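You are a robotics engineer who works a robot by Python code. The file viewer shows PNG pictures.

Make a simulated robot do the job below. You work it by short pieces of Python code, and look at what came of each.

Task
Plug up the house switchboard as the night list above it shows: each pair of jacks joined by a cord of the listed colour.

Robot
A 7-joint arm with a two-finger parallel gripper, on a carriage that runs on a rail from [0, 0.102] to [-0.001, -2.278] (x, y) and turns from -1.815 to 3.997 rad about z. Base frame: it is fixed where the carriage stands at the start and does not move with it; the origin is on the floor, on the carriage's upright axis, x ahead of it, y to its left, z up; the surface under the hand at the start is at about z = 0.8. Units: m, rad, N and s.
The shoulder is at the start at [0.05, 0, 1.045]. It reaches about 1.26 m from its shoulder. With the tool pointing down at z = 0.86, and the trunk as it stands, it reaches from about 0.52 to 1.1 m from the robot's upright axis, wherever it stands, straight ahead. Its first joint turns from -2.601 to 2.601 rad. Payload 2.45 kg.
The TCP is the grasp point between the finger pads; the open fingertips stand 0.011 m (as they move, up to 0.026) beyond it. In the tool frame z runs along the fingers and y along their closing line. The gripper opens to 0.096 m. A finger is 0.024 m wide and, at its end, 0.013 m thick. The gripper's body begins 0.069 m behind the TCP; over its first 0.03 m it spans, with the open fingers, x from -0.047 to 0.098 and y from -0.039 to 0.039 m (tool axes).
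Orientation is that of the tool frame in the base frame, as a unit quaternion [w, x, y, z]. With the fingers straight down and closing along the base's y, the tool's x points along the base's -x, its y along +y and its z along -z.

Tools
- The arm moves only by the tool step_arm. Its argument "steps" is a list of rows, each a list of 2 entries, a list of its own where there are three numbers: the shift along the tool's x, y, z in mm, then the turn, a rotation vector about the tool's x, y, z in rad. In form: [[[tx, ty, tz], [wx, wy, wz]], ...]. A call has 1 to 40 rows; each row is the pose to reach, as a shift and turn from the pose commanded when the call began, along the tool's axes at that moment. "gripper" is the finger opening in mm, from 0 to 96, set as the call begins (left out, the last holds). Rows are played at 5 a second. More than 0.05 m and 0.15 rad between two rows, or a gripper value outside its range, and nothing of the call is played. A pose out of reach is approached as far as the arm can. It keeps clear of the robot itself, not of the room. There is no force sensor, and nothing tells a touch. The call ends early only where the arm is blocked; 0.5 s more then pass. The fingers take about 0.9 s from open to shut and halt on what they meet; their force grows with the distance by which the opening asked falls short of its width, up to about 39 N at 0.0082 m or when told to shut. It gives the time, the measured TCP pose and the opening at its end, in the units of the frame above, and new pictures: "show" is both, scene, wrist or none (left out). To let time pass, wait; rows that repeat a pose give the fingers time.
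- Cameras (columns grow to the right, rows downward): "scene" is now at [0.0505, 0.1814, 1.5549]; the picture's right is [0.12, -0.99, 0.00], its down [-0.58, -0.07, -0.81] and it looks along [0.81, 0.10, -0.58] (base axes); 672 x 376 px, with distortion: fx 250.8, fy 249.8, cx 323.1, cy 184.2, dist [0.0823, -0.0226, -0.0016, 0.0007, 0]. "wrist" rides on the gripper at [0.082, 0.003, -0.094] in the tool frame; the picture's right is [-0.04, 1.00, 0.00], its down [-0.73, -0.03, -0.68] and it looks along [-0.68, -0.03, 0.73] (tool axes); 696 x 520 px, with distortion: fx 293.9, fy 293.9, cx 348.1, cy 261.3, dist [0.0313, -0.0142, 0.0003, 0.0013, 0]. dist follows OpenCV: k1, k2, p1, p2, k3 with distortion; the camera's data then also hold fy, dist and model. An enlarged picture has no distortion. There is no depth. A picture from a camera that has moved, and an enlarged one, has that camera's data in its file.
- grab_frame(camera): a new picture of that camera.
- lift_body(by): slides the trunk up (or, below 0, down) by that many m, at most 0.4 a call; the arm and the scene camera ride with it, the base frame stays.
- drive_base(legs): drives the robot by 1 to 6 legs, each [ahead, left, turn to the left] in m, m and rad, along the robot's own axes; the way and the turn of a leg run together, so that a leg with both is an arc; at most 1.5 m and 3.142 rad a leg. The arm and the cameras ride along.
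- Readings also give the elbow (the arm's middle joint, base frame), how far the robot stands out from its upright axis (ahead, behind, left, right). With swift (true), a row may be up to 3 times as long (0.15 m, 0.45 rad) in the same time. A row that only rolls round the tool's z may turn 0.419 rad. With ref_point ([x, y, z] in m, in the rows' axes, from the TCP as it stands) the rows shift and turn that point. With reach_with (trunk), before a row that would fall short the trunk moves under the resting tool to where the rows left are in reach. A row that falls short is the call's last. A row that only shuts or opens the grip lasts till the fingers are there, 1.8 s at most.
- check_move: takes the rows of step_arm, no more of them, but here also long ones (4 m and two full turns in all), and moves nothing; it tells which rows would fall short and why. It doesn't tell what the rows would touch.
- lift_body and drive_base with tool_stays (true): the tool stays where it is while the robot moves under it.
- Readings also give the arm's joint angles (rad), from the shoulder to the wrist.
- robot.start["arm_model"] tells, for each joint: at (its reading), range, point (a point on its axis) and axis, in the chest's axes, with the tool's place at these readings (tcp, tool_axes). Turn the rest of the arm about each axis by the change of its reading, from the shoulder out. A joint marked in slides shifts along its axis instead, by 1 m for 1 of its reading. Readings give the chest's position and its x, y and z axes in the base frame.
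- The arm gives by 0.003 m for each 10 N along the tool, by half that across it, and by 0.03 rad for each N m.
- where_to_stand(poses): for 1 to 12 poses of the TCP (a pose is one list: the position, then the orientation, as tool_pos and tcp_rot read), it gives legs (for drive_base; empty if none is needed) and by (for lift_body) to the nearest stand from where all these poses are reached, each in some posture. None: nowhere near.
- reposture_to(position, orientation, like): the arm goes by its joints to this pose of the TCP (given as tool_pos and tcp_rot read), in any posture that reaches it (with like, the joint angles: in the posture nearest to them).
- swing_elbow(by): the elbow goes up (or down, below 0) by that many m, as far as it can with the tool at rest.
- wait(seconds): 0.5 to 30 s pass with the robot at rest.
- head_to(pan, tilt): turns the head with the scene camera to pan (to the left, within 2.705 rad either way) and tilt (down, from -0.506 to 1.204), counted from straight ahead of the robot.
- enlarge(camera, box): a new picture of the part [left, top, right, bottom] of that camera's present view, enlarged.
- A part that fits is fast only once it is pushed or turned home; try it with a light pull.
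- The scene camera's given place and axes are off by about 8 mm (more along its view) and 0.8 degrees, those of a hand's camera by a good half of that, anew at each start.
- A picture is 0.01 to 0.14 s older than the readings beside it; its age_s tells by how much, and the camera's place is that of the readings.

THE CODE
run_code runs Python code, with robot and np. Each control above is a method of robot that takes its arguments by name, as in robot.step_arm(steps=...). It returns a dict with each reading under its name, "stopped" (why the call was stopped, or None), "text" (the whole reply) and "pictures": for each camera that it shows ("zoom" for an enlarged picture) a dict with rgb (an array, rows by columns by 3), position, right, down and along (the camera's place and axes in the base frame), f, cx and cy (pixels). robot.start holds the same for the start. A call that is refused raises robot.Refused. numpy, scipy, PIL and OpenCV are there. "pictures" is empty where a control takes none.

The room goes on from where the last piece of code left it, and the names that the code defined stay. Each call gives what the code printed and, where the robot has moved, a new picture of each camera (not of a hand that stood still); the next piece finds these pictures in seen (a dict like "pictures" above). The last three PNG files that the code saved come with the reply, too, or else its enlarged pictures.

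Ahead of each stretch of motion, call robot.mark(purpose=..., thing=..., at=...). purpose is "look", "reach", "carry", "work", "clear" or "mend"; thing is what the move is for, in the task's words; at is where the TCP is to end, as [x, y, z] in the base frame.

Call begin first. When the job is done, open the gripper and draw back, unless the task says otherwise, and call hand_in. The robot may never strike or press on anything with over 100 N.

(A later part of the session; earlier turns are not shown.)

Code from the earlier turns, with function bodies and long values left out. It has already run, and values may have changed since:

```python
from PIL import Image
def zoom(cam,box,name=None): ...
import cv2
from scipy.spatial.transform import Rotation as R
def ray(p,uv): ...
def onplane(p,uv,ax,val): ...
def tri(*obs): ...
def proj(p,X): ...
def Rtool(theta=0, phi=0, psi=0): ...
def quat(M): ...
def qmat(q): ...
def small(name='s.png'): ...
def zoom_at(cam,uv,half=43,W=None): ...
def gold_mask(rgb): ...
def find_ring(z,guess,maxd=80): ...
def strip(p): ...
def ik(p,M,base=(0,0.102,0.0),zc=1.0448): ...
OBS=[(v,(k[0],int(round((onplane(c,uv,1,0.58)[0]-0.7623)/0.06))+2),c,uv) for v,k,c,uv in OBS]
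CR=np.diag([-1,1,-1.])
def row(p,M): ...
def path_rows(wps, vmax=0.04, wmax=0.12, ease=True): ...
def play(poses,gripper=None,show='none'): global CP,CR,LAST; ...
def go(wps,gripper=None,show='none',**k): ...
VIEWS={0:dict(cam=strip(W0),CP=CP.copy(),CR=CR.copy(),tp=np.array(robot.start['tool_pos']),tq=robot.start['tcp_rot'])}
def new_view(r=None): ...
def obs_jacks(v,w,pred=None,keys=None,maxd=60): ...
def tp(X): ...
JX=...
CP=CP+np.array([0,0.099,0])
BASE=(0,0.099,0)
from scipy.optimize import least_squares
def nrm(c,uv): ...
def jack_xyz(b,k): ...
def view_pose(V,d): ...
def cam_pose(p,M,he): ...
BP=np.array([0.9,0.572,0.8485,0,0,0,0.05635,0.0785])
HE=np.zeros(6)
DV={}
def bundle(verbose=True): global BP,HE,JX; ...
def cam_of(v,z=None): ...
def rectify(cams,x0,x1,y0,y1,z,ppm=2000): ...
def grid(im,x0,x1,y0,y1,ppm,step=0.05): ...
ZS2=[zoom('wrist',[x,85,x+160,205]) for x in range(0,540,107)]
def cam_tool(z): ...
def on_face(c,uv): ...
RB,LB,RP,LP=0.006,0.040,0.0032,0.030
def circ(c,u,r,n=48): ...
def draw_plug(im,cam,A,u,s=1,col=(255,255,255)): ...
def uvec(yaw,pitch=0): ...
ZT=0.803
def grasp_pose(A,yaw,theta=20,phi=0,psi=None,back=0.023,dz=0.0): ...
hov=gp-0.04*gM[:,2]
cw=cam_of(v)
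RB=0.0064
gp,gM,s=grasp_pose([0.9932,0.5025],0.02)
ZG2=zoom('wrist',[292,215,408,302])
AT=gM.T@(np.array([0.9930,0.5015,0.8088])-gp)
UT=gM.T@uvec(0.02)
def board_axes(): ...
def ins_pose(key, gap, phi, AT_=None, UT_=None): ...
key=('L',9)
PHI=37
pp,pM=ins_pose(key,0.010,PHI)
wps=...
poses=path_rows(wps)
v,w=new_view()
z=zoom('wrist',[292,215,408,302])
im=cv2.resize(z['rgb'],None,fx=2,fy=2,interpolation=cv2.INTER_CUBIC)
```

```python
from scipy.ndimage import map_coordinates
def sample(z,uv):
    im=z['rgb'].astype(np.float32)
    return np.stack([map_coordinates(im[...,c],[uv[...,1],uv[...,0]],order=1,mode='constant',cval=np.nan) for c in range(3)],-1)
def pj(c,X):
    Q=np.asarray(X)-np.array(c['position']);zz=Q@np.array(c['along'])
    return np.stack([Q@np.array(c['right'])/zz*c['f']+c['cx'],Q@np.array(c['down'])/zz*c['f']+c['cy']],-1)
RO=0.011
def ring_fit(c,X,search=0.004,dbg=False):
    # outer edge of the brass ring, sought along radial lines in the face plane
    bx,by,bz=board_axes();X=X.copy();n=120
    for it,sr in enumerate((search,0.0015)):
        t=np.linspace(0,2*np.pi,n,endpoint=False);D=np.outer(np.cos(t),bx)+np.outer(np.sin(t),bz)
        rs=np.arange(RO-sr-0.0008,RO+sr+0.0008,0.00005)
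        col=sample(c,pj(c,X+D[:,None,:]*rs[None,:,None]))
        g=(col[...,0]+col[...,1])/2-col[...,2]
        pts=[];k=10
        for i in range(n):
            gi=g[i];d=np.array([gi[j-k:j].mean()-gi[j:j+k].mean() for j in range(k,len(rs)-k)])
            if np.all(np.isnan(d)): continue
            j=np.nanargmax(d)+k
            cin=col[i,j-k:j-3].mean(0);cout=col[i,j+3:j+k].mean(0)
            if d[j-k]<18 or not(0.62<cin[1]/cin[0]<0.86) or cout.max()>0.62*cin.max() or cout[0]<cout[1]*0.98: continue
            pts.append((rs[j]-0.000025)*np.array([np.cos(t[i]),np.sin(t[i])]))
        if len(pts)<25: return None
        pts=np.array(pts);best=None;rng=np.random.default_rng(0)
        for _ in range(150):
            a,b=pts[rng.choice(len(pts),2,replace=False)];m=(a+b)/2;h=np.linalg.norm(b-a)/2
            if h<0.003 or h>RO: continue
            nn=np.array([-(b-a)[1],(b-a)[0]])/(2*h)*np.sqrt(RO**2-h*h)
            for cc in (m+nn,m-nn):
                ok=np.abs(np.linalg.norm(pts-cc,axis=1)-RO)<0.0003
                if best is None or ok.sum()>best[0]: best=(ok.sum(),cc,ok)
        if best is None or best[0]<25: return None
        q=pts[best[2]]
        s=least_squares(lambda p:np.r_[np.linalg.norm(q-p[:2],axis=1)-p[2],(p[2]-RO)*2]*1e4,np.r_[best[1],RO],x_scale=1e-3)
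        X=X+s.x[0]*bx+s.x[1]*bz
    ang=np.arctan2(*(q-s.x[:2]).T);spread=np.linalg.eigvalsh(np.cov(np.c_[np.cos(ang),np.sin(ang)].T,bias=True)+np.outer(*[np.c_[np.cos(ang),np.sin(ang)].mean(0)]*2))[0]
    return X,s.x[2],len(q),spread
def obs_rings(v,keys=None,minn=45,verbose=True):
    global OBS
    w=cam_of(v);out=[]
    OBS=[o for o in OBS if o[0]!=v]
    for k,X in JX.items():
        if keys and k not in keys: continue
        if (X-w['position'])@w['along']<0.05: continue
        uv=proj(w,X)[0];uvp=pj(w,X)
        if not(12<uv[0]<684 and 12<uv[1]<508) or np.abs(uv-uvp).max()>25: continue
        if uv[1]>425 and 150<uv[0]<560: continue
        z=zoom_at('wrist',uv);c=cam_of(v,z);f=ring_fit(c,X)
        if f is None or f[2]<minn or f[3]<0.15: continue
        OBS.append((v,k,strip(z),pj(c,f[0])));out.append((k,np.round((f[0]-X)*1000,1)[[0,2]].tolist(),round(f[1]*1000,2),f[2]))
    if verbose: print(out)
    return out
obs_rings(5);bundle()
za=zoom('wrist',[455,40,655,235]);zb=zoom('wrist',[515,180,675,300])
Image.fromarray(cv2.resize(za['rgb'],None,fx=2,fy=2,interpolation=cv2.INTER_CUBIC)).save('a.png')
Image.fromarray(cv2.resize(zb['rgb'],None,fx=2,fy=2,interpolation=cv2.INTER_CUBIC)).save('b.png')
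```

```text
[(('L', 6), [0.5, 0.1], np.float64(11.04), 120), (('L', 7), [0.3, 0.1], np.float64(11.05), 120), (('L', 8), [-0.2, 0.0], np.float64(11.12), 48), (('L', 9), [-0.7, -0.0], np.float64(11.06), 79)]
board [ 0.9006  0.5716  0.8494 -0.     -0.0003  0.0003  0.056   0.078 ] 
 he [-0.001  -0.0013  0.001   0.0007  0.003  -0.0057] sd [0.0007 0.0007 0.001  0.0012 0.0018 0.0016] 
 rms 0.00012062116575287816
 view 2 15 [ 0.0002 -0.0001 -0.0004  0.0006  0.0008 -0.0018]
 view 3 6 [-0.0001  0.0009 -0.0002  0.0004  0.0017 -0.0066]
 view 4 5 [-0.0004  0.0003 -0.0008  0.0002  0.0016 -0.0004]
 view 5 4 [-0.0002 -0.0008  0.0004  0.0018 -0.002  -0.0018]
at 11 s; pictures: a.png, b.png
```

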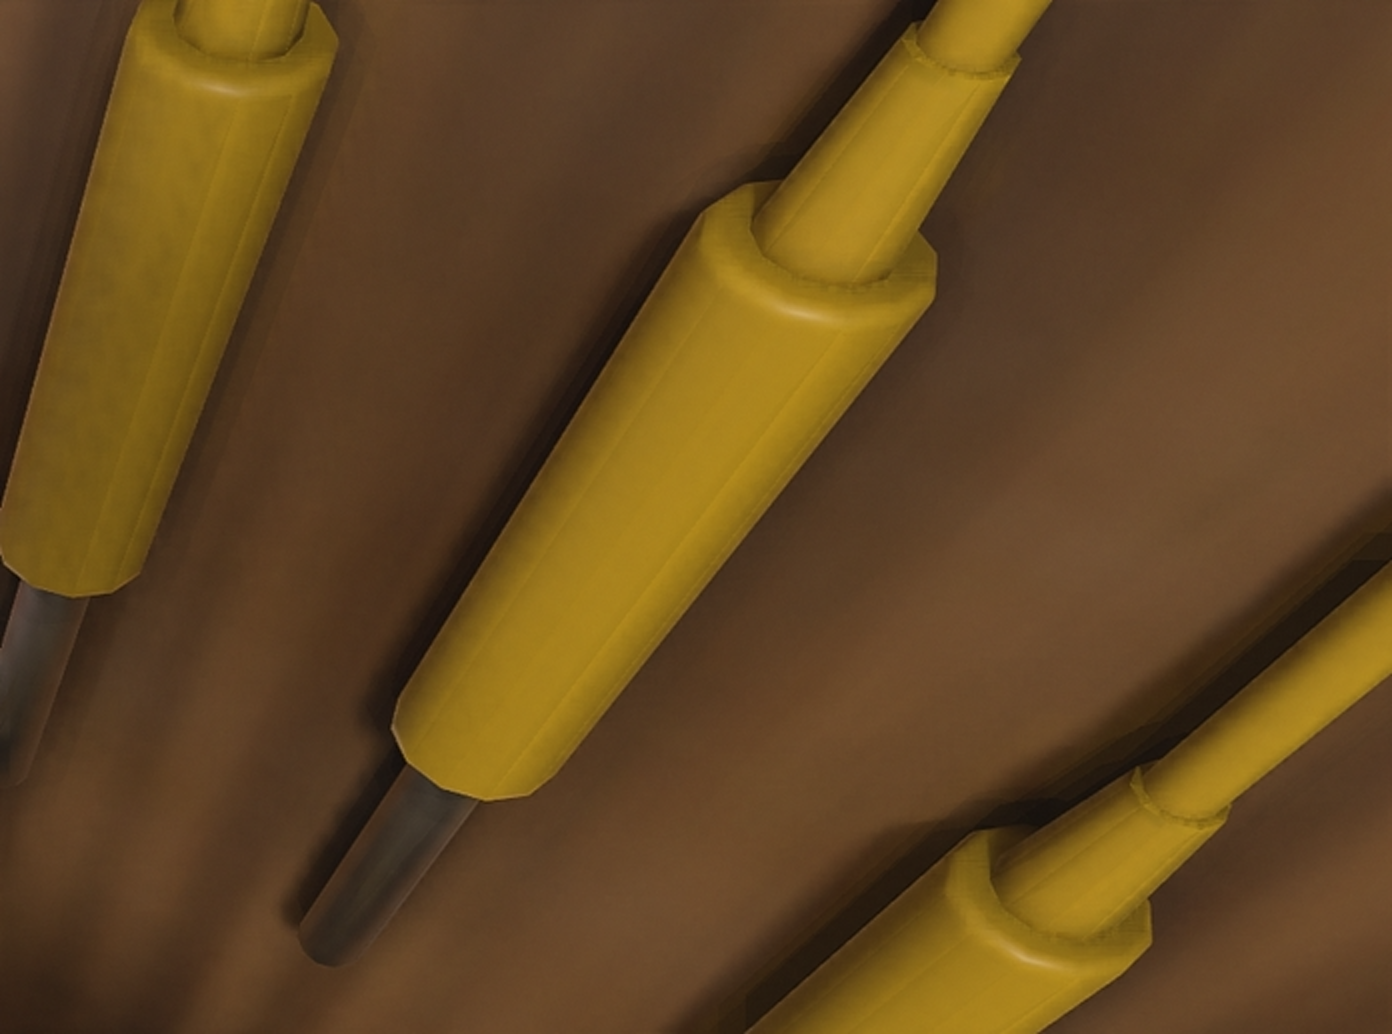

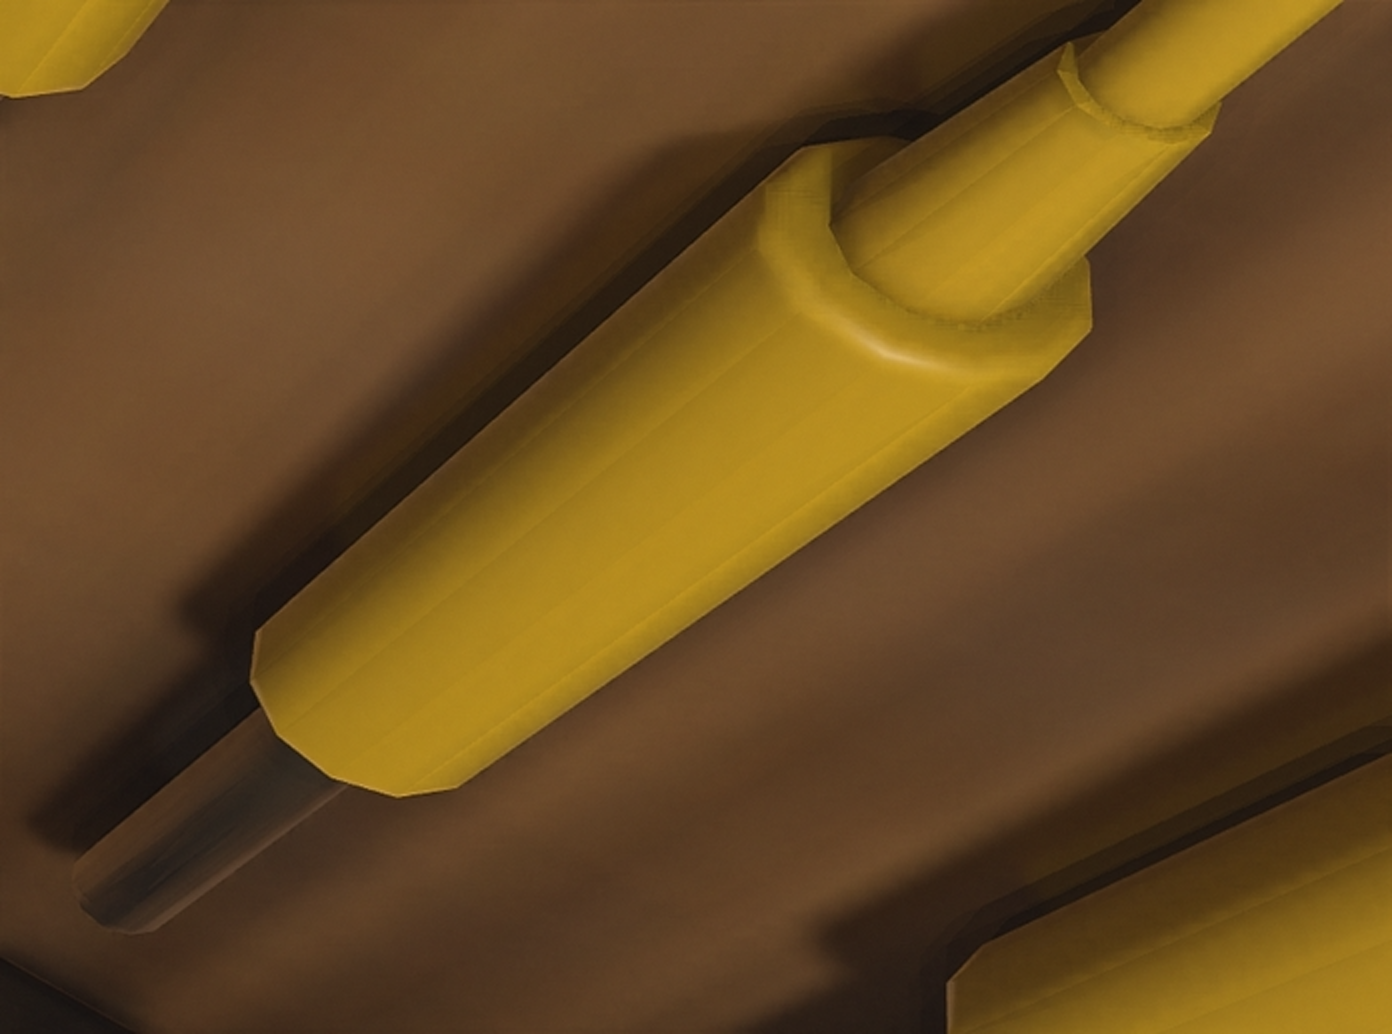

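```python
def rim_res(c,uv,C,u,r):
    # distance (m) in the rim's plane from the rim circle
    out=[]
    for p in uv:
        o,d=ray(c,p);X=o+d*((C-o)@u)/(d@u);out.append(np.linalg.norm(X-C)-r)
    return np.array(out)
def side_res(c,uv,C,u,r):
    out=[]
    for p in uv:
        o,d=ray(c,p);n=np.cross(d,u);n/=np.linalg.norm(n);out.append(abs((C-o)@n)-r)
    return np.array(out)
h2=lambda L:(np.array(L,float)-0.5)/2
D=[(cam_of(5,za),h2([(400,697),(391,727),(404,761),(441,789),(488,800),(529,796),(554,777)]),h2([(700,215),(741,184),(937,257),(935,298)]),h2([(405,766),(302,927),(478,801),(358,958)]),h2([(299,941),(318,963),(338,967),(352,963)])),
   (cam_of(5,zb),h2([(257,632),(251,683),(277,736),(332,779),(397,797),(455,790)]),h2([(803,148),(869,137),(1088,260),(1092,327),(1043,378)]),h2([(260,706),(77,865),(346,789),(155,927)]),h2([(74,880),(82,910),(105,930),(130,935)]))]
def f(x):
    lb,rp,lp=x[:3];res=[]
    for j,(c,fr,re,ps,pt) in enumerate(D):
        p=x[3+5*j:8+5*j];A=p[:3];u=uvec(p[3],p[4])
        res+=[rim_res(c,fr,A,u,0.0065),rim_res(c,re,A-lb*u,u,0.0065),side_res(c,ps,A,u,rp*0.985),rim_res(c,pt,A+lp*u,u,rp),[p[4]*0.01]]
    return np.concatenate(res)*1e4
s=least_squares(f,[0.04,0.003,0.027,1.1,0.488,0.809,-0.03,0,1.064,0.52,0.809,0,0],x_scale=1e-3)
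print(np.round(s.x,5),np.round(s.fun,1))
```

```text
[ 0.0397  0.0031  0.0284  1.1014  0.4893  0.8055 -0.035  -0.0065  1.0643  0.5225  0.8052 -0.0003  0.0005] [-0.6 -0.3  1.   0.3 -1.3  0.7  0.6 -0.4  0.4 -0.3 -0.   1.5 -1.5  0.9 -0.8 -0.2  0.4 -0.3 -0.9 -0.6  0.2 -0.2  0.2 -0.1 -0.7  0.3 -0.1 -0.5  0.8
 -0.8  0.4  1.9 -0.7  1.  -1.1 -1.4  0.2  1.1 -0.3  0. ]
at 11 s; pictures: none, as the robot has not moved
```

```python
RB,LB,RP,LP=0.0065,0.0398,0.0031,0.0284;ZT=0.7995
def colmask(rgb,col):
    f=cv2.GaussianBlur(rgb.astype(np.float32),(0,0),0.7)+1;r,g,b=f[...,0],f[...,1],f[...,2]
    if col=='R': return np.minimum(r/g-1.62,(r-38)/20)
    if col=='G': return np.minimum(g/r-1.15,(g/b-1.22)*2)
    return np.minimum(np.minimum((g/r-0.70)*4,(0.40-b/r)*3),(r-60)/40)
def poly12(C,u,r,roll,ref):
    a=np.cross(u,ref);a/=np.linalg.norm(a);b=np.cross(u,a);t=np.arange(12)*np.pi/6+roll
    return C+r*(np.outer(np.cos(t),a)+np.outer(np.sin(t),b))
def body_hull(c,A,u,roll,ref):
    q=pj(c,np.vstack([poly12(A,u,RB,roll,ref),poly12(A-LB*u,u,RB,roll,ref)]))
    idx=cv2.convexHull(q.astype(np.float32),returnPoints=False)[:,0]
    return q[idx],idx
def sdist(H,P):
    a=H;b=np.roll(H,-1,0);e=b-a;n=np.c_[e[:,1],-e[:,0]];n/=np.linalg.norm(n,axis=1)[:,None]
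    if ((H.mean(0)-a[0])@n[0])>0: n=-n
    return np.max(np.einsum('pij,ij->pi',P[:,None,:]-a[None],n),axis=1)
def edge_pts(c,m,A,u,roll,ref,sr,sides):
    H,idx=body_hull(c,A,u,roll,ref);cen=H.mean(0);P=[];T=[]
    rel=pj(c,np.vstack([circ(A-LB*u,u,0.0046,24),circ(A-(LB+0.012)*u,u,0.0036,24)]));RH=cv2.convexHull(rel.astype(np.float32))[:,0].astype(float)
    for i in range(len(H)):
        j=(i+1)%len(H);a,b=H[i],H[j];e=b-a;L=np.linalg.norm(e)
        if L<1: continue
        n=np.array([e[1],-e[0]])/L
        if (cen-a)@n>0: n=-n
        kind='f' if idx[i]<12 and idx[j]<12 else 'r' if idx[i]>=12 and idx[j]>=12 else 's'
        ts=np.arange(2,L-1,3 if kind!='s' else 6)/L
        for t in ts:
            if kind=='s' and not sides:
                tf=t if idx[i]<12 else 1-t
                if 0.12<tf<0.95: continue
            p=a+t*e
            if kind=='r' and sdist(RH,p[None])[0]<4: continue
            d=np.arange(-sr,sr+.01,0.5);q=p+d[:,None]*n
            if q.min()<0 or q[:,0].max()>m.shape[1]-1 or q[:,1].max()>m.shape[0]-1: continue
            pr=map_coordinates(m,[q[:,1],q[:,0]],order=1)
            cr=np.where((pr[:-1]>0)&(pr[1:]<=0))[0]
            if len(cr)==0: continue
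            k=cr[np.argmin(np.abs(d[cr]))]
            P.append(p+(d[k]+0.5*pr[k]/(pr[k]-pr[k+1]))*n);T.append(kind)
    return np.array(P),T
def uT(p,y): return np.array([-np.cos(p)*np.cos(y),np.sin(y),np.sin(p)*np.cos(y)])
def fit_held(col,A0,U0,box=(286,176,418,275),save='a.png',target=None,sr0=16):
    z=zoom('wrist',list(box));c=cam_tool(z);m=colmask(z['rgb'],col);ref=np.array([0,1.,0])
    x0=np.r_[A0,np.arctan2(U0[2],-U0[0]),np.arcsin(U0[1])];best=None
    for roll in (0,np.pi/18,np.pi/9):
        x=np.r_[x0,roll]
        for sr in (sr0,8,4):
            P,T=edge_pts(c,m,x[:3],uT(x[3],x[4]),x[5],ref,sr,False)
            f=lambda x:np.r_[sdist(body_hull(c,x[:3],uT(x[3],x[4]),x[5],ref)[0],P),(x[:3]-x0[:3])/0.003,(x[3]-x0[3])/0.05,(x[4]-x0[4])/0.02]
            s=least_squares(f,x,x_scale=[1e-3,1e-3,1e-3,.02,.02,.1],loss='cauchy',f_scale=1.0,diff_step=None);x=s.x
        if best is None or s.cost/len(P)<best[0]: best=(s.cost/len(P),x,P,T,s)
    _,x,P,T,s=best;A=x[:3];U=uT(x[3],x[4])
    print('held A mm',np.round(A*1000,2),'pitch deg %.2f yaw %.2f'%(np.degrees(x[3]),np.degrees(x[4])),'n',T.count('f'),T.count('r'),T.count('s'),'rms %.2f'%np.sqrt(np.median(s.fun[:len(P)]**2)))
    return A,U,x[5],P,z
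def show_held(A,U,roll,P,jack_t=None,name='a.png',box=(280,182,426,291),S=1.5):
    z=zoom('wrist',list(box));c=cam_tool(z)
    im=cv2.resize((255*(z['rgb']/255.)**0.75).astype(np.uint8),None,fx=S,fy=S,interpolation=cv2.INTER_CUBIC)
    def dots(q,col):
        for p in q*S+(S-1)/2: cv2.circle(im,(int(p[0]*16),int(p[1]*16)),16,col,-1,cv2.LINE_AA,4)
    dots(body_hull(c,A,U,roll,np.array([0,1.,0]))[0],(255,255,255))
    dots(pj(c,circ(A+LP*U,U,RP,16)),(0,255,255))
    if jack_t is not None: dots(pj(c,circ(jack_t[0],jack_t[1],0.0043,16)),(255,0,255))
    W=im.shape[1];Image.fromarray(im[:,int(W*0.27):int(W*0.73)]).save(name)
def align_err(v,key,A,U):
    p,M=view_pose(VIEWS[v],DV[v]);bx,by,bz=board_axes()
    tip=p+M@(A+LP*U);u=M@U;e=tip-JX[key]
    print('tip - jack mm (x,y,z)',np.round([e@bx*1000,e@by*1000,e@bz*1000],2),'axis lean deg (x,z)',np.round(np.degrees([u@bx,u@bz]),2))
    return p,M,tip,u,(M.T@(JX[key]-p),M.T@by)
A1,U1,rl,P,z=fit_held('R',AT+np.array([-0.002,0,0.003]),UT)
p,M,tip,u,jt=align_err(5,key,A1,U1)
show_held(A1,U1,rl,P,jt)
p4,M4=view_pose(VIEWS[4],DV[4]);print('at the grasp',p4+M4@A1,M4@U1)
```

```text
held A mm [-23.67   0.42  35.38] pitch deg 20.22 yaw 0.39 n 56 28 12 rms 0.57
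tip - jack mm (x,y,z) [ 1.33 -8.94 -1.43] axis lean deg (x,z) [ 0.09 -0.3 ]
at the grasp [0.9923 0.5063 0.8051] [-0.0263  0.9996 -0.0036]
at 11 s; pictures: a.png
```

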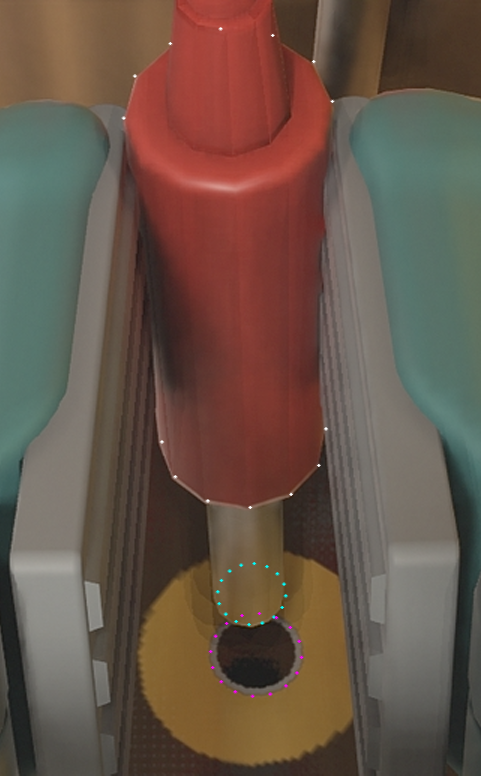

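```python
AT,UT=A1,U1
def look(keys=None,verbose=True):
    v,w=new_view();obs_rings(v,keys,verbose=verbose);solve_view(v);return v
def solve_view(v):
    V=VIEWS[v];ob=[o for o in OBS if o[0]==v]
    N=np.array([nrm(o[2],o[3]) for o in ob]).reshape(-1,2);X=np.array([JX[o[1]] for o in ob]).reshape(-1,3)
    def f(d):
        p,M=view_pose(V,d);c,Rc=cam_pose(p,M,HE);Q=(X-c)@Rc
        return np.r_[((Q[:,:2]/Q[:,2:]-N)/0.0004).ravel(),d[:3]/0.001,d[3:]/0.005,(p-V['tp'])/0.001,R.from_matrix(M@qmat(V['tq']).T).as_rotvec()/0.002]
    s=least_squares(f,np.zeros(6),x_scale=1e-3,loss='soft_l1',f_scale=2);DV[v]=s.x
    print('view',v,'n',len(ob),'dev mm',np.round(s.x[:3]*1000,2),'rad',np.round(s.x[3:],4),'maxres %.1f'%(np.abs(s.fun[:2*len(ob)]).max() if ob else -1))
def aimed(v,key,gap,A,U,turn=True):
    # commanded pose that brings the tip to 'gap' before the jack, from what view v measured
    p,M=view_pose(VIEWS[v],DV[v]);bx,by,bz=board_axes();V=VIEWS[v]
    dR=R.from_rotvec(np.cross(M@U,by)*(1 if turn else 0)).as_matrix()
    M2=dR@M;p2=JX[key]-by*gap-M2@(A+LP*U)
    return V['CP']+(p2-p),dR@V['CR']
robot.mark(purpose='work',thing='red cord plug into DOCTOR jack',at=list(map(float,aimed(5,key,-LP,AT,UT)[0])))
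p1,M1=aimed(5,key,0.0025,AT,UT,turn=False)
r=play([((CP+p1)/2,M1),(p1,M1)],show='wrist')
v=look()
p,M,tip,u,jt=align_err(v,key,AT,UT);show_held(AT,UT,rl,P,jt)
```

```text
t 12.1 rows 2 pos [1.1387 0.5059 0.868 ] err mm [ 0.8 -1.3 -1.5] rot [ 0.004 -0.001 -0.004] grip 0.0126 stopped None
[(('L', 6), [-0.1, 0.9], np.float64(11.07), 120), (('L', 7), [-0.4, 0.8], np.float64(11.06), 119), (('L', 8), [-0.9, 0.7], np.float64(11.09), 56), (('L', 9), [-1.4, 0.6], np.float64(11.05), 76)]
view 6 n 4 dev mm [ 0.63 -1.77 -0.24] rad [ 0.0033 -0.0028 -0.0035] maxres 1.1
tip - jack mm (x,y,z) [ 0.91 -3.47 -0.51] axis lean deg (x,z) [ 0.19 -0.22]
at 12 s; pictures: scene, wrist, a.png
```

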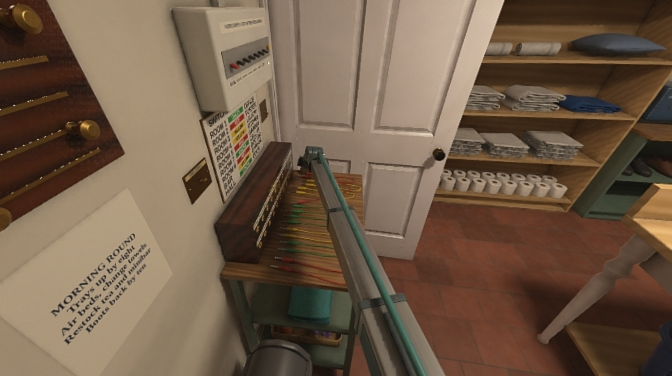

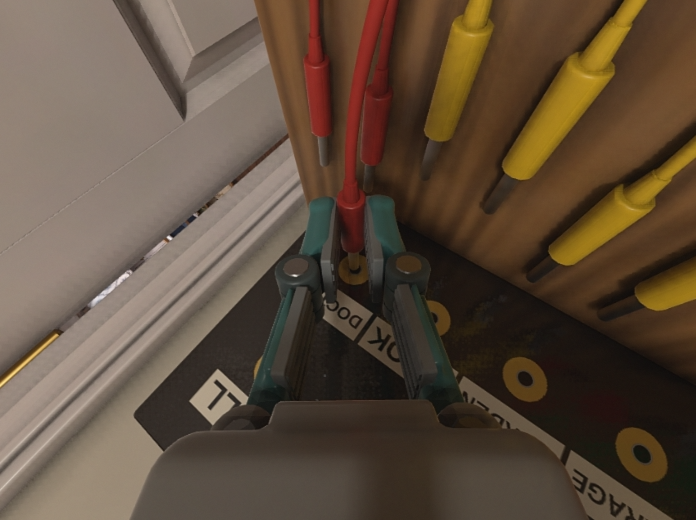

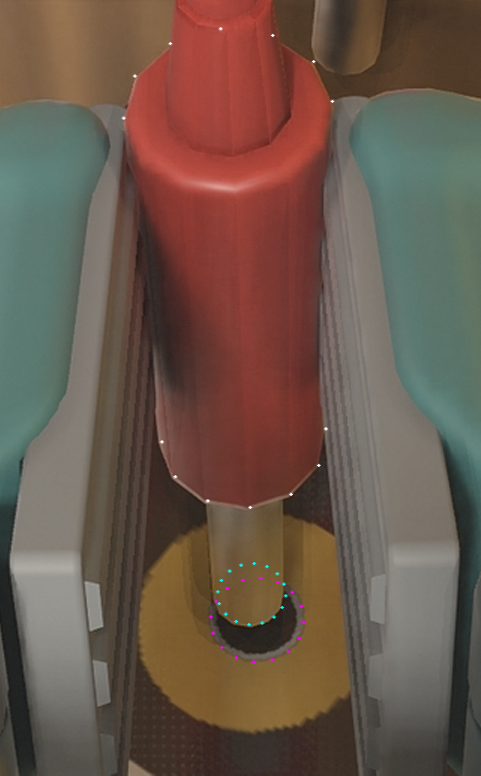

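```python
rows=[aimed(v,key,g,AT,UT,turn=False) for g in (0.002,-0.001,-0.005)]
r=play(rows,show='wrist')
v=look()
A2,U2,rl2,P,z=fit_held('R',AT,UT,sr0=10)
p,M,tip,u,jt=align_err(v,key,A2,U2);show_held(A2,U2,rl2,P,jt)
```

```text
t 13.2 rows 3 pos [1.1382 0.5156 0.8696] err mm [ 1.3 -0.1 -0.4] rot [ 0.001 -0.001 -0.002] grip 0.0126 stopped None
[(('L', 6), [-1.0, 0.8], np.float64(11.12), 112), (('L', 7), [-0.8, 0.8], np.float64(11.12), 120), (('L', 8), [-1.1, 0.7], np.float64(11.11), 65)]
view 7 n 3 dev mm [ 0.83 -0.49 -0.54] rad [ 0.0011 -0.0017 -0.0025] maxres 1.8
held A mm [-23.14   0.36  34.95] pitch deg 20.57 yaw 0.26 n 56 29 12 rms 0.32
tip - jack mm (x,y,z) [ 0.18  5.59 -0.34] axis lean deg (x,z) [ 0.44 -0.55]
at 13 s; pictures: scene, wrist, a.png
```

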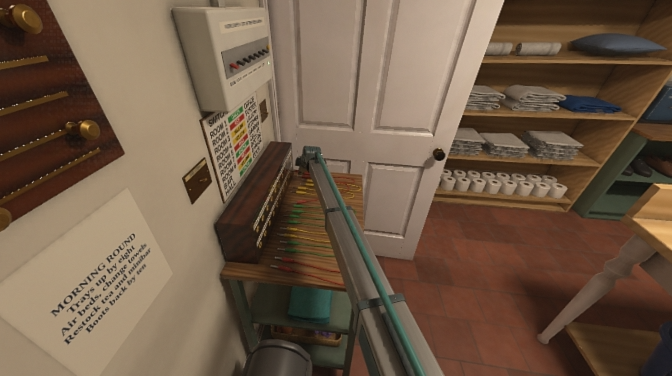

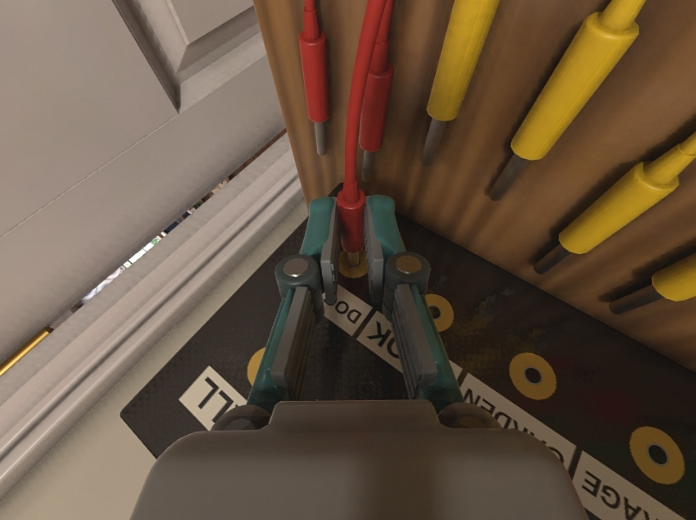

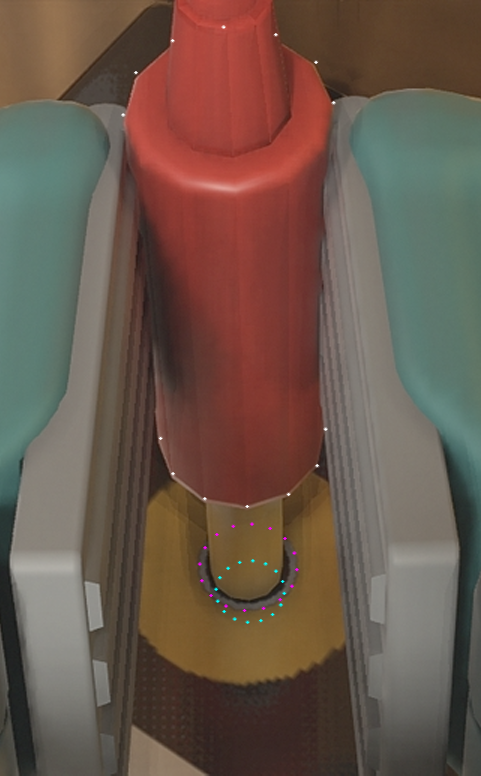

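```python
bx,by,bz=board_axes()
p0=CP.copy();rem=LP-0.0056
r=play([(p0+by*d,CR) for d in (0.006,0.012,0.017,0.021,rem+0.0015)],show='wrist')
v=look()
A2,U2,rl2,P,z=fit_held('R',AT,UT,sr0=16)
p,M,tip,u,jt=align_err(v,key,A2,U2);show_held(A2,U2,rl2,P,jt)
print('shoulder gap mm',((JX[key]-(p+M@A2))@by)*1000)
zs=zoom('scene',[275,140,345,200],'b.png')
```

```text
t 14.9 rows 5 pos [1.1372 0.5346 0.8689] err mm [ 0.3 -5.4 -1.1] rot [-0.007 -0.002 -0.008] grip 0.0126 stopped None
[(('L', 7), [1.2, 3.3], np.float64(10.82), 76), (('L', 8), [-0.7, 3.3], np.float64(10.81), 64), (('U', 9), [-2.9, 0.2], np.float64(10.82), 64)]
view 8 n 3 dev mm [ 0.63 -5.83 -0.49] rad [-0.005  -0.0015 -0.0069] maxres 0.8
held A mm [-23.3    0.17  35.18] pitch deg 20.55 yaw -0.02 n 51 28 11 rms 0.36
tip - jack mm (x,y,z) [ 0.61 24.58 -0.59] axis lean deg (x,z) [ 0.9  -0.71]
shoulder gap mm 3.811114716411636
at 15 s; pictures: scene, wrist, a.png, b.png
```

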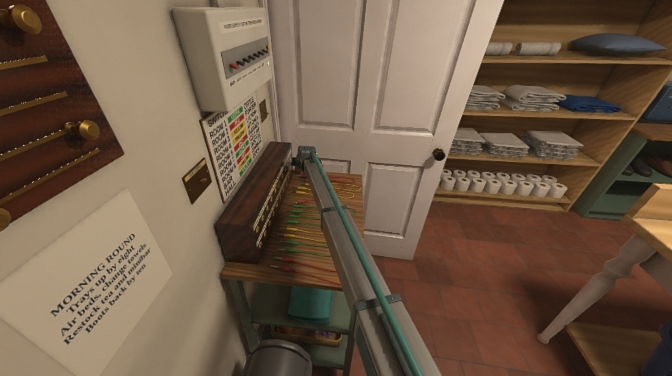

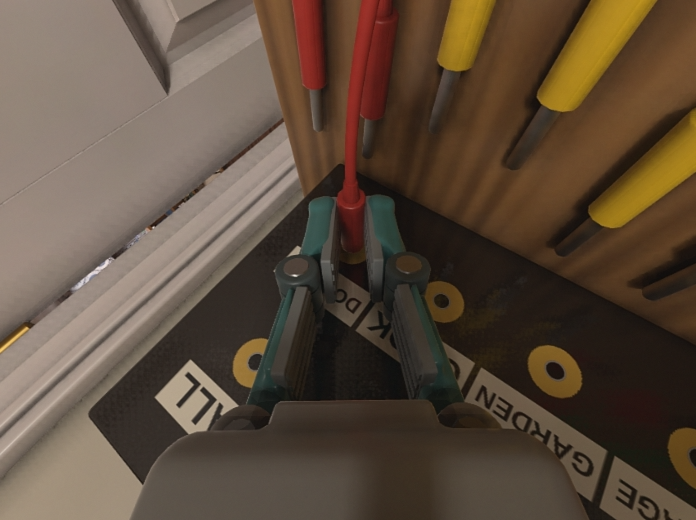

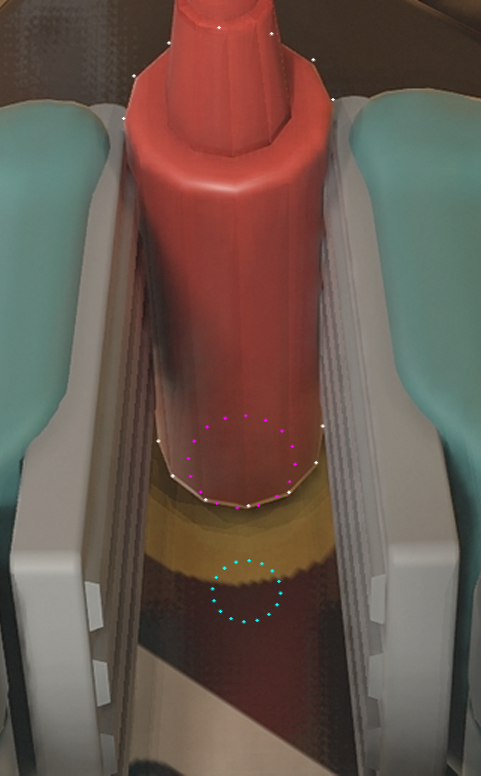

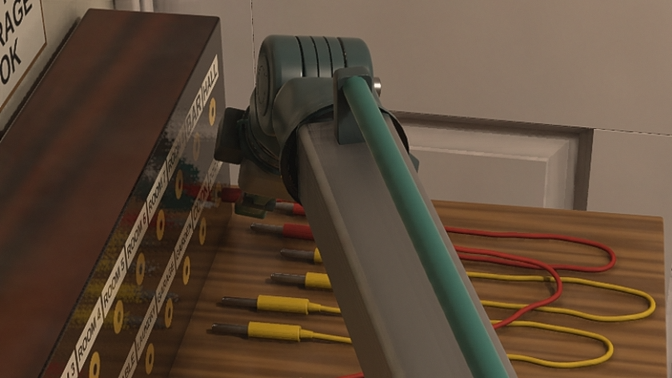

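```python
r=play([(CP+by*0.002,CR)],show='wrist')
v=look()
A2,U2,rl2,P,z=fit_held('R',AT,UT,sr0=16)
p,M,tip,u,jt=align_err(v,key,A2,U2);show_held(A2,U2,rl2,P,jt)
print('shoulder gap mm',((JX[key]-(p+M@A2))@by)*1000)
print(r['text'])
```

```text
t 15.5 rows 1 pos [1.137  0.5372 0.8698] err mm [ 0.1 -4.8 -0.2] rot [-0.006 -0.001 -0.007] grip 0.0126 stopped None
[(('L', 7), [1.1, 3.1], np.float64(10.83), 82), (('L', 8), [-0.7, 3.1], np.float64(10.81), 69), (('U', 9), [-2.8, 0.3], np.float64(10.84), 68)]
view 9 n 3 dev mm [ 0.72 -5.4  -0.56] rad [-0.0041 -0.0004 -0.0056] maxres 1.2
held A mm [-23.56   0.15  35.47] pitch deg 20.38 yaw -0.02 n 55 28 12 rms 0.33
tip - jack mm (x,y,z) [ 0.68 27.4  -0.7 ] axis lean deg (x,z) [ 0.73 -0.53]
shoulder gap mm 0.9956895945762265
time: 15.5
tool_pos: [1.137, 0.5372, 0.8698]
tcp_rot: [-0.335, 0.697, -0.624, 0.108]
gripper_width: 0.0126
joint angles: [-0.363, 1.559, 0.274, 0.297, 0.145, -0.85, -1.375]
elbow: [0.9193, 0.43, 1.0352]
joints allow a turn about the tool's z of: [4.363, -1.571]
trunk travel left (down, up): [-0.55, 0.16]
robot x, y, heading: [-0.0046, 0.1009, 0.002]
stands out: [1.169, 0.218, 0.458, 2.588]
chest position: [-0.0009, 0.0987, 1.0455]
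chest axes: [[1.0, 0.0, -0.0001], [0.0, 1.0, 0.0006], [0.0001, -0.0006, 1.0]]
head pan, tilt: [0.119, 0.625]
at 15 s; pictures: scene, wrist, a.png
```

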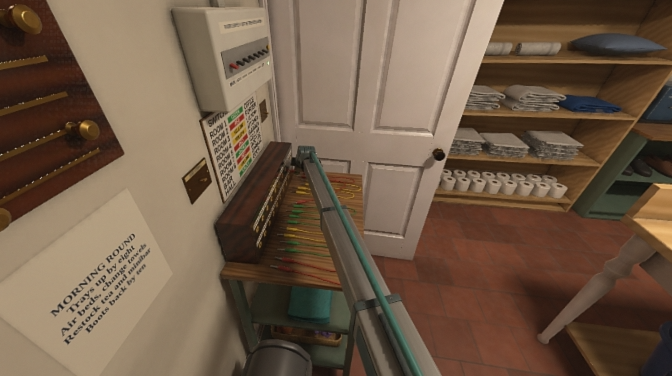

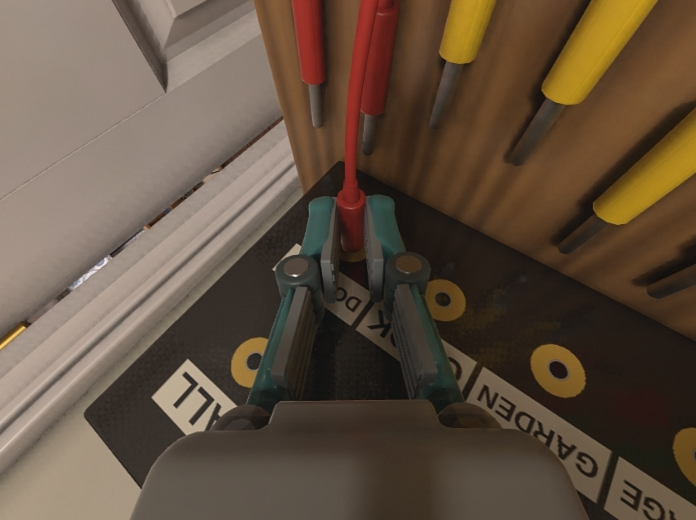

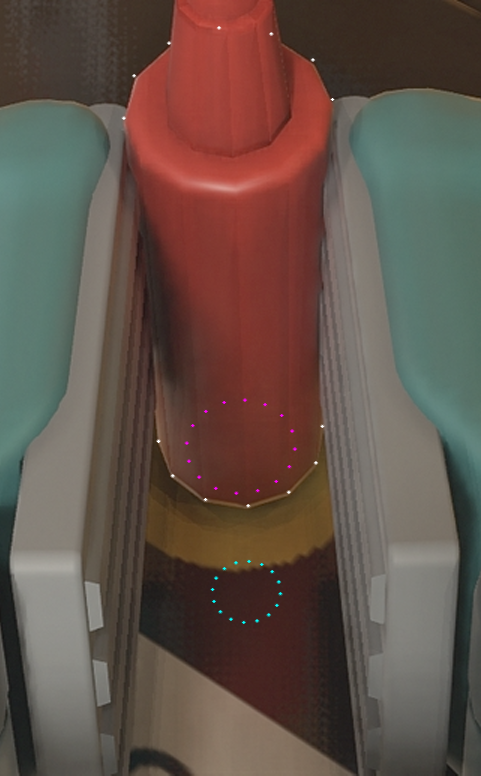

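```python
def status(col,key,name='a.png',sr0=12,pic=True):
    global A2,U2,rl2
    v=look(verbose=False)
    A2,U2,rl2,P,z=fit_held(col,AT,UT,sr0=sr0)
    p,M,tip,u,jt=align_err(v,key,A2,U2)
    if pic: show_held(A2,U2,rl2,P,jt,name)
    print('shoulder gap mm %.2f (by first grip fit %.2f)'%(((JX[key]-(p+M@A2))@by)*1000,((JX[key]-(p+M@AT))@by)*1000))
    return v
r=play([(CP+by*0.003,CR)],show='wrist')
v=status('R',key)
```

```text
t 15.9 rows 1 pos [1.137  0.5384 0.8691] err mm [ 0.1 -6.6 -0.9] rot [-0.007 -0.002 -0.006] grip 0.0126 stopped None
view 10 n 3 dev mm [ 0.78 -6.59 -0.59] rad [-0.0042 -0.0003 -0.0072] maxres 2.1
held A mm [-23.29   0.06  35.06] pitch deg 20.48 yaw -0.16 n 55 29 12 rms 0.41
tip - jack mm (x,y,z) [ 0.8  28.79 -0.43] axis lean deg (x,z) [ 0.99 -0.52]
shoulder gap mm -0.39 (by first grip fit -0.86)
at 16 s; pictures: scene, wrist, a.png
```

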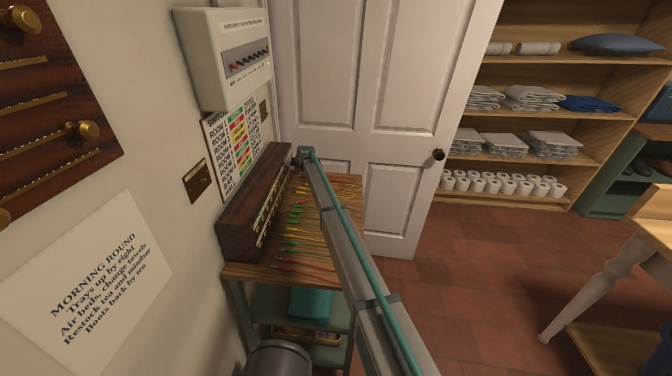

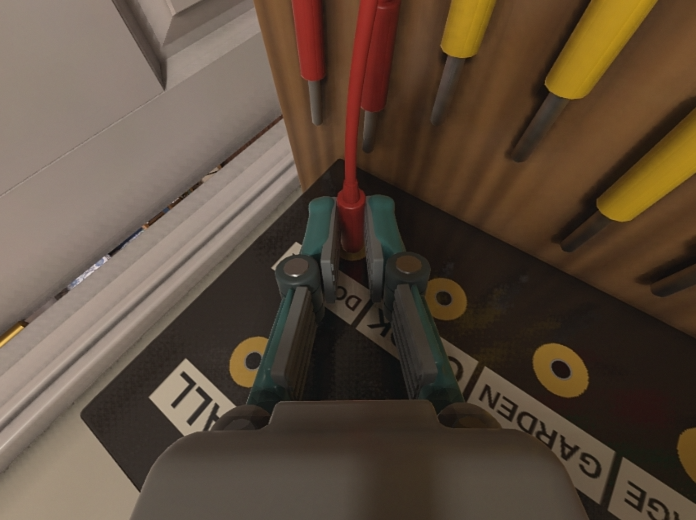

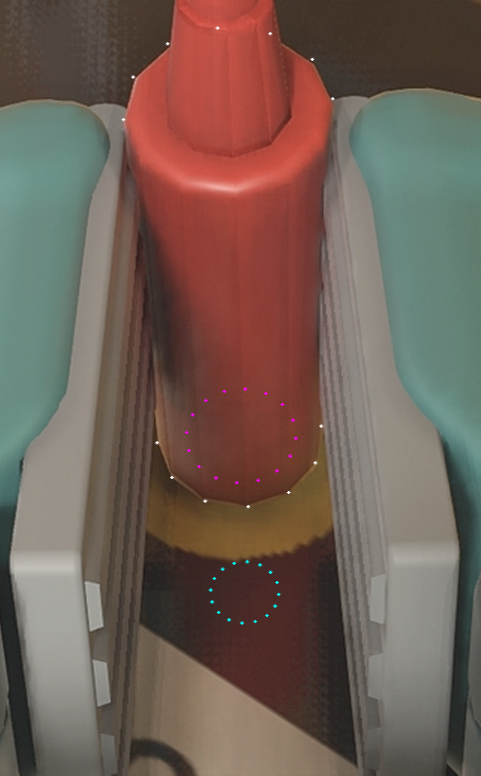

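```python
r=play([(CP+by*0.0015,CR)],show='wrist')
v=status('R',key,pic=False)
small()
```

```text
t 16.2 rows 1 pos [1.137  0.5384 0.8691] err mm [ 0.1 -8.1 -0.9] rot [-0.007 -0.002 -0.006] grip 0.0126 stopped None
view 11 n 3 dev mm [ 0.73 -8.59 -0.46] rad [-0.007   0.0017 -0.0057] maxres 1.3
held A mm [-23.49   0.11  35.29] pitch deg 20.32 yaw -0.09 n 56 28 12 rms 0.38
tip - jack mm (x,y,z) [ 0.61 28.52 -0.62] axis lean deg (x,z) [ 0.75 -0.6 ]
shoulder gap mm -0.12 (by first grip fit -0.33)
at 16 s; pictures: scene, wrist, s.png
```

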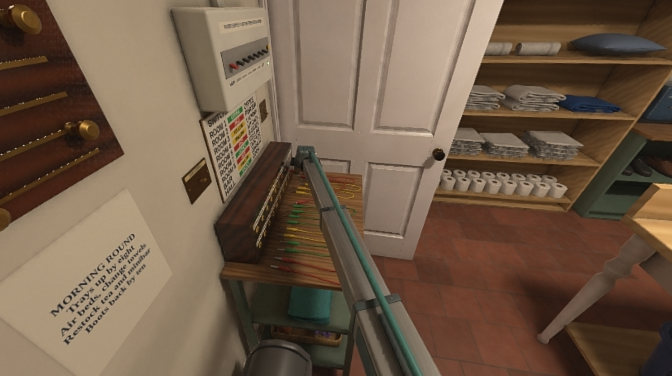

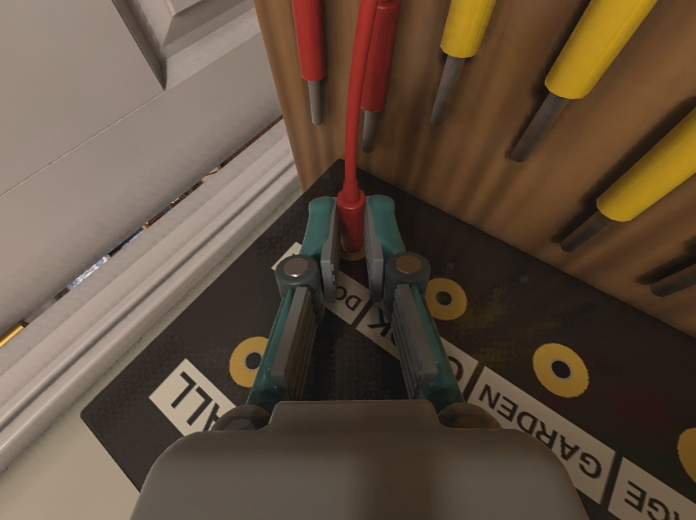

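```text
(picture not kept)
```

```python
p0=CP.copy()
r=play([(p0-by*0.006,CR),(p0-by*0.0105,CR)],show='wrist')
v=status('R',key,pic=False)
small()
```

```text
t 16.9 rows 2 pos [1.1369 0.5382 0.8688] err mm [-0.   2.2 -1.2] rot [-0.002 -0.005 -0.005] grip 0.0126 stopped None
view 12 n 3 dev mm [ 0.75  2.46 -0.76] rad [-0.0033 -0.0014 -0.0025] maxres 6.5
held A mm [-23.19   0.02  34.96] pitch deg 20.59 yaw -0.22 n 56 29 13 rms 0.38
tip - jack mm (x,y,z) [ 0.57 28.8  -0.49] axis lean deg (x,z) [ 0.84 -0.53]
shoulder gap mm -0.40 (by first grip fit -1.00)
at 17 s; pictures: scene, wrist, s.png
```

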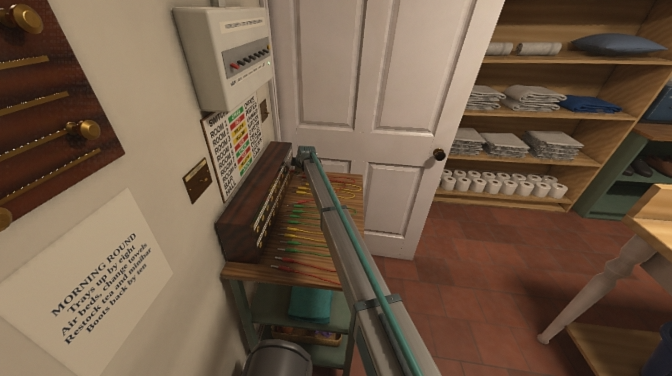

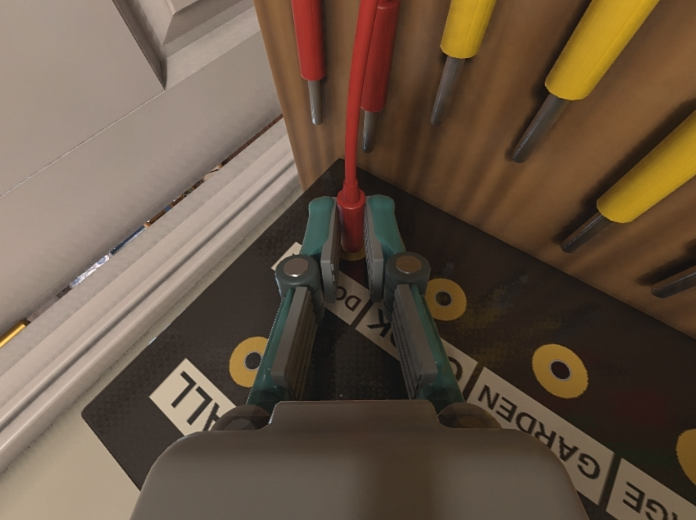

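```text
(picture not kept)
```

```python
DONE={('L',9):'R'}
ZA=0.8057
def fit_lying(c,col,A0,yaw0,sr0=14,freez=False,verbose=True):
    m=colmask(c['rgb'],col);ref=np.array([0,0,1.]);best=None
    x0=np.r_[A0[0],A0[1],ZA,yaw0,0]
    for roll in (0,np.pi/12):
        x=np.r_[x0,roll]
        for sr in (sr0,sr0/2,4):
            P,T=edge_pts(c,m,x[:3],uvec(x[3],x[4]),x[5],ref,sr,True)
            if len(P)<12: return None
            f=lambda x:np.r_[sdist(body_hull(c,x[:3],uvec(x[3],x[4]),x[5],ref)[0],P),(x[:2]-x0[:2])/0.01,(x[2]-ZA)/(0.003 if freez else 0.00005),(x[3]-x0[3])/0.3,x[4]/(0.1 if freez else 0.001)]
            s=least_squares(f,x,x_scale=[1e-3,1e-3,1e-3,.02,.02,.1],loss='cauchy',f_scale=1.5);x=s.x
        if best is None or s.cost/len(P)<best[0]: best=(s.cost/len(P),x,P,T,s)
    _,x,P,T,s=best
    if verbose: print(col,'A',np.round(x[:3],4),'yaw %.1f pitch %.1f'%(np.degrees(x[3]),np.degrees(x[4])),'n',T.count('f'),T.count('r'),T.count('s'),'med %.2f'%np.sqrt(np.median(s.fun[:len(P)]**2)))
    return x
PL={1:(0.594,0.497),2:(0.630,0.493),3:(0.673,0.493),4:(0.709,0.493),5:(0.744,0.512),6:(0.780,0.510),7:(0.820,0.516),8:(0.856,0.516),9:(0.889,0.511),10:(0.925,0.513),11:(0.957,0.504),12:(0.9935,0.505),13:(1.029,0.521),14:(1.0645,0.521),15:(1.100,0.488),16:(1.136,0.487),17:(1.169,0.519),18:(1.205,0.517)}
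COL=dict(zip(range(1,19),'RRGGYYGGGGRRYYYYRR'))
YW={1:-0.1,2:-0.08,3:0,4:0,5:-0.05,6:-0.05,7:0,8:0,9:0.07,10:0.08,11:0.03,12:0.03,13:0,14:0,15:-0.03,16:-0.03,17:-0.08,18:-0.08}
PLG={}
for i in PL:
    X=np.array([*PL[i],ZA])+[0,0.001,0]
    cs=[cam_of(2,z) for z in ZS2];c=min(cs,key=lambda c:abs(pj(c,X-[0,0.02,0])[0]-348))
    print(i,end=' ');PLG[i]=fit_lying(c,COL[i],X,YW[i],sr0=16)
```

```text
1 R A [0.5951 0.4948 0.8057] yaw -8.5 pitch -0.0 n 17 8 42 med 0.24
2 R A [0.6305 0.4901 0.8057] yaw -8.1 pitch -0.0 n 20 8 70 med 0.55
3 G A [0.6695 0.4938 0.8026] yaw -0.6 pitch 0.0 n 18 7 61 med 0.80
4 G A [0.7058 0.4933 0.803 ] yaw -0.2 pitch 0.0 n 21 6 56 med 0.78
5 Y A [0.743  0.5116 0.8057] yaw -2.4 pitch -0.0 n 17 9 27 med 0.43
6 Y A [0.7791 0.5101 0.8057] yaw -2.4 pitch 0.0 n 21 6 46 med 0.17
7 G A [0.8194 0.5163 0.8057] yaw 0.2 pitch -0.0 n 20 10 40 med 0.64
8 G A [0.8554 0.5164 0.8057] yaw 0.3 pitch -0.0 n 19 9 39 med 0.57
9 G A [0.8876 0.5108 0.8057] yaw 4.4 pitch -0.0 n 21 9 40 med 0.31
10 G A [0.9241 0.5167 0.8025] yaw 4.3 pitch 0.0 n 16 10 42 med 0.38
11 R A [0.957  0.5044 0.8057] yaw 2.2 pitch 0.0 n 20 6 46 med 0.53
12 R A [0.993  0.5056 0.8057] yaw 2.2 pitch 0.0 n 20 6 46 med 0.69
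13 Y A [1.0291 0.5225 0.8057] yaw 0.1 pitch 0.0 n 19 6 44 med 0.25
14 Y A [1.0654 0.5226 0.8057] yaw -0.1 pitch -0.0 n 19 5 46 med 0.26
15 Y A [1.1028 0.4906 0.805 ] yaw -2.0 pitch 0.0 n 21 10 56 med 0.65
16 Y A [1.138  0.4885 0.8057] yaw -1.9 pitch 0.0 n 20 10 59 med 0.73
17 R A [1.1721 0.5212 0.8057] yaw -3.7 pitch 0.0 n 19 6 52 med 0.18
18 R A [1.2084 0.5189 0.8057] yaw -4.0 pitch 0.0 n 16 9 55 med 0.21
at 17 s; pictures: none, as the robot has not moved
```

```python
def fit_lying(c,col,A0,yaw0,sr0=14,verbose=True):
    m=colmask(c['rgb'],col);ref=np.array([0,0,1.]);best=None
    AA=lambda x:np.array([x[0],x[1],ZA])
    for roll in (0,np.pi/12):
        x=np.r_[A0[0],A0[1],yaw0,roll]
        for sr in (sr0,sr0/2,4):
            P,T=edge_pts(c,m,AA(x),uvec(x[2]),x[3],ref,sr,True)
            if len(P)<12: return None
            f=lambda x:sdist(body_hull(c,AA(x),uvec(x[2]),x[3],ref)[0],P)
            s=least_squares(f,x,x_scale=[1e-3,1e-3,.02,.1],loss='cauchy',f_scale=2.5);x=s.x
        if best is None or s.cost/len(P)<best[0]: best=(s.cost/len(P),x,P,T,s)
    _,x,P,T,s=best
    if verbose: print(col,'A',np.round(x[:2],4),'yaw %.1f'%np.degrees(x[2]),'n',T.count('f'),T.count('r'),T.count('s'),'med %.2f mean %.2f'%(np.sqrt(np.median(s.fun**2)),np.median(s.fun)))
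    return x
PLG={i:np.array([x[0],x[1],x[3]]) for i,x in PLG.items()}
PLG[3][:2]=[0.6725,0.4912];PLG[4][:2]=[0.7083,0.4908];PLG[10][:2]=[0.9235,0.5135];PLG[15][:2]=[1.102,0.490]
def leave_rows(up=0.03):
    return (CP-up*CR[:,2]-by*0.002,CR,0.022)
def hover_look(i,name='a.png',half=75):
    v=look(verbose=False);cw=cam_of(v);A=np.array([PLG[i][0],PLG[i][1],ZA]);u=uvec(PLG[i][2])
    z=zoom_at('wrist',proj(cw,A-0.015*u)[0],half);c=cam_of(v,z)
    x=fit_lying(c,COL[i],A,PLG[i][2],sr0=20)
    im=z['rgb'].copy()
    if x is not None:
        PLG[i]=x[:3];draw_plug(im,c,np.array([x[0],x[1],ZA]),uvec(x[2]))
    Image.fromarray(im).save(name);return v
i=10
gp,gM,s=grasp_pose(PLG[i],PLG[i][2],back=0.022,dz=0.0008);hov=gp-0.04*gM[:,2]
robot.mark(purpose='clear',thing='red cord plug in DOCTOR jack',at=list(map(float,leave_rows()[0])))
r=play([(CP,CR)],gripper=27)
wps=[leave_rows(),(np.array([1.04,0.485,0.93]),Rtool(20,18,2)),(hov+[0.008,-0.004,0.03],gM),(hov,gM,0.025)]
robot.mark(purpose='reach',thing='green cord plug',at=list(map(float,gp)))
r=go(wps,show='wrist')
v=hover_look(i)
zs=zoom('scene',[270,160,370,240],'b.png')
```

```text
t 17.7 rows 1 pos [1.1361 0.5363 0.8684] err mm [-0.8  0.3 -1.6] rot [ 0.001  0.002 -0.006] grip 0.0264 stopped None
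t 20.3 rows 10 pos [0.9275 0.4707 0.8669] err mm [0.8 0.9 0.9] rot [-0.001  0.    -0.002] grip 0.0264 stopped None
view 13 n 11 dev mm [1.43 0.35 0.31] rad [-0.0005  0.0005 -0.0032] maxres 1.3
G A [0.9234 0.5131] yaw 3.9 n 26 13 58 med 1.32 mean -1.32
at 20 s; pictures: scene, wrist, a.png, b.png
```

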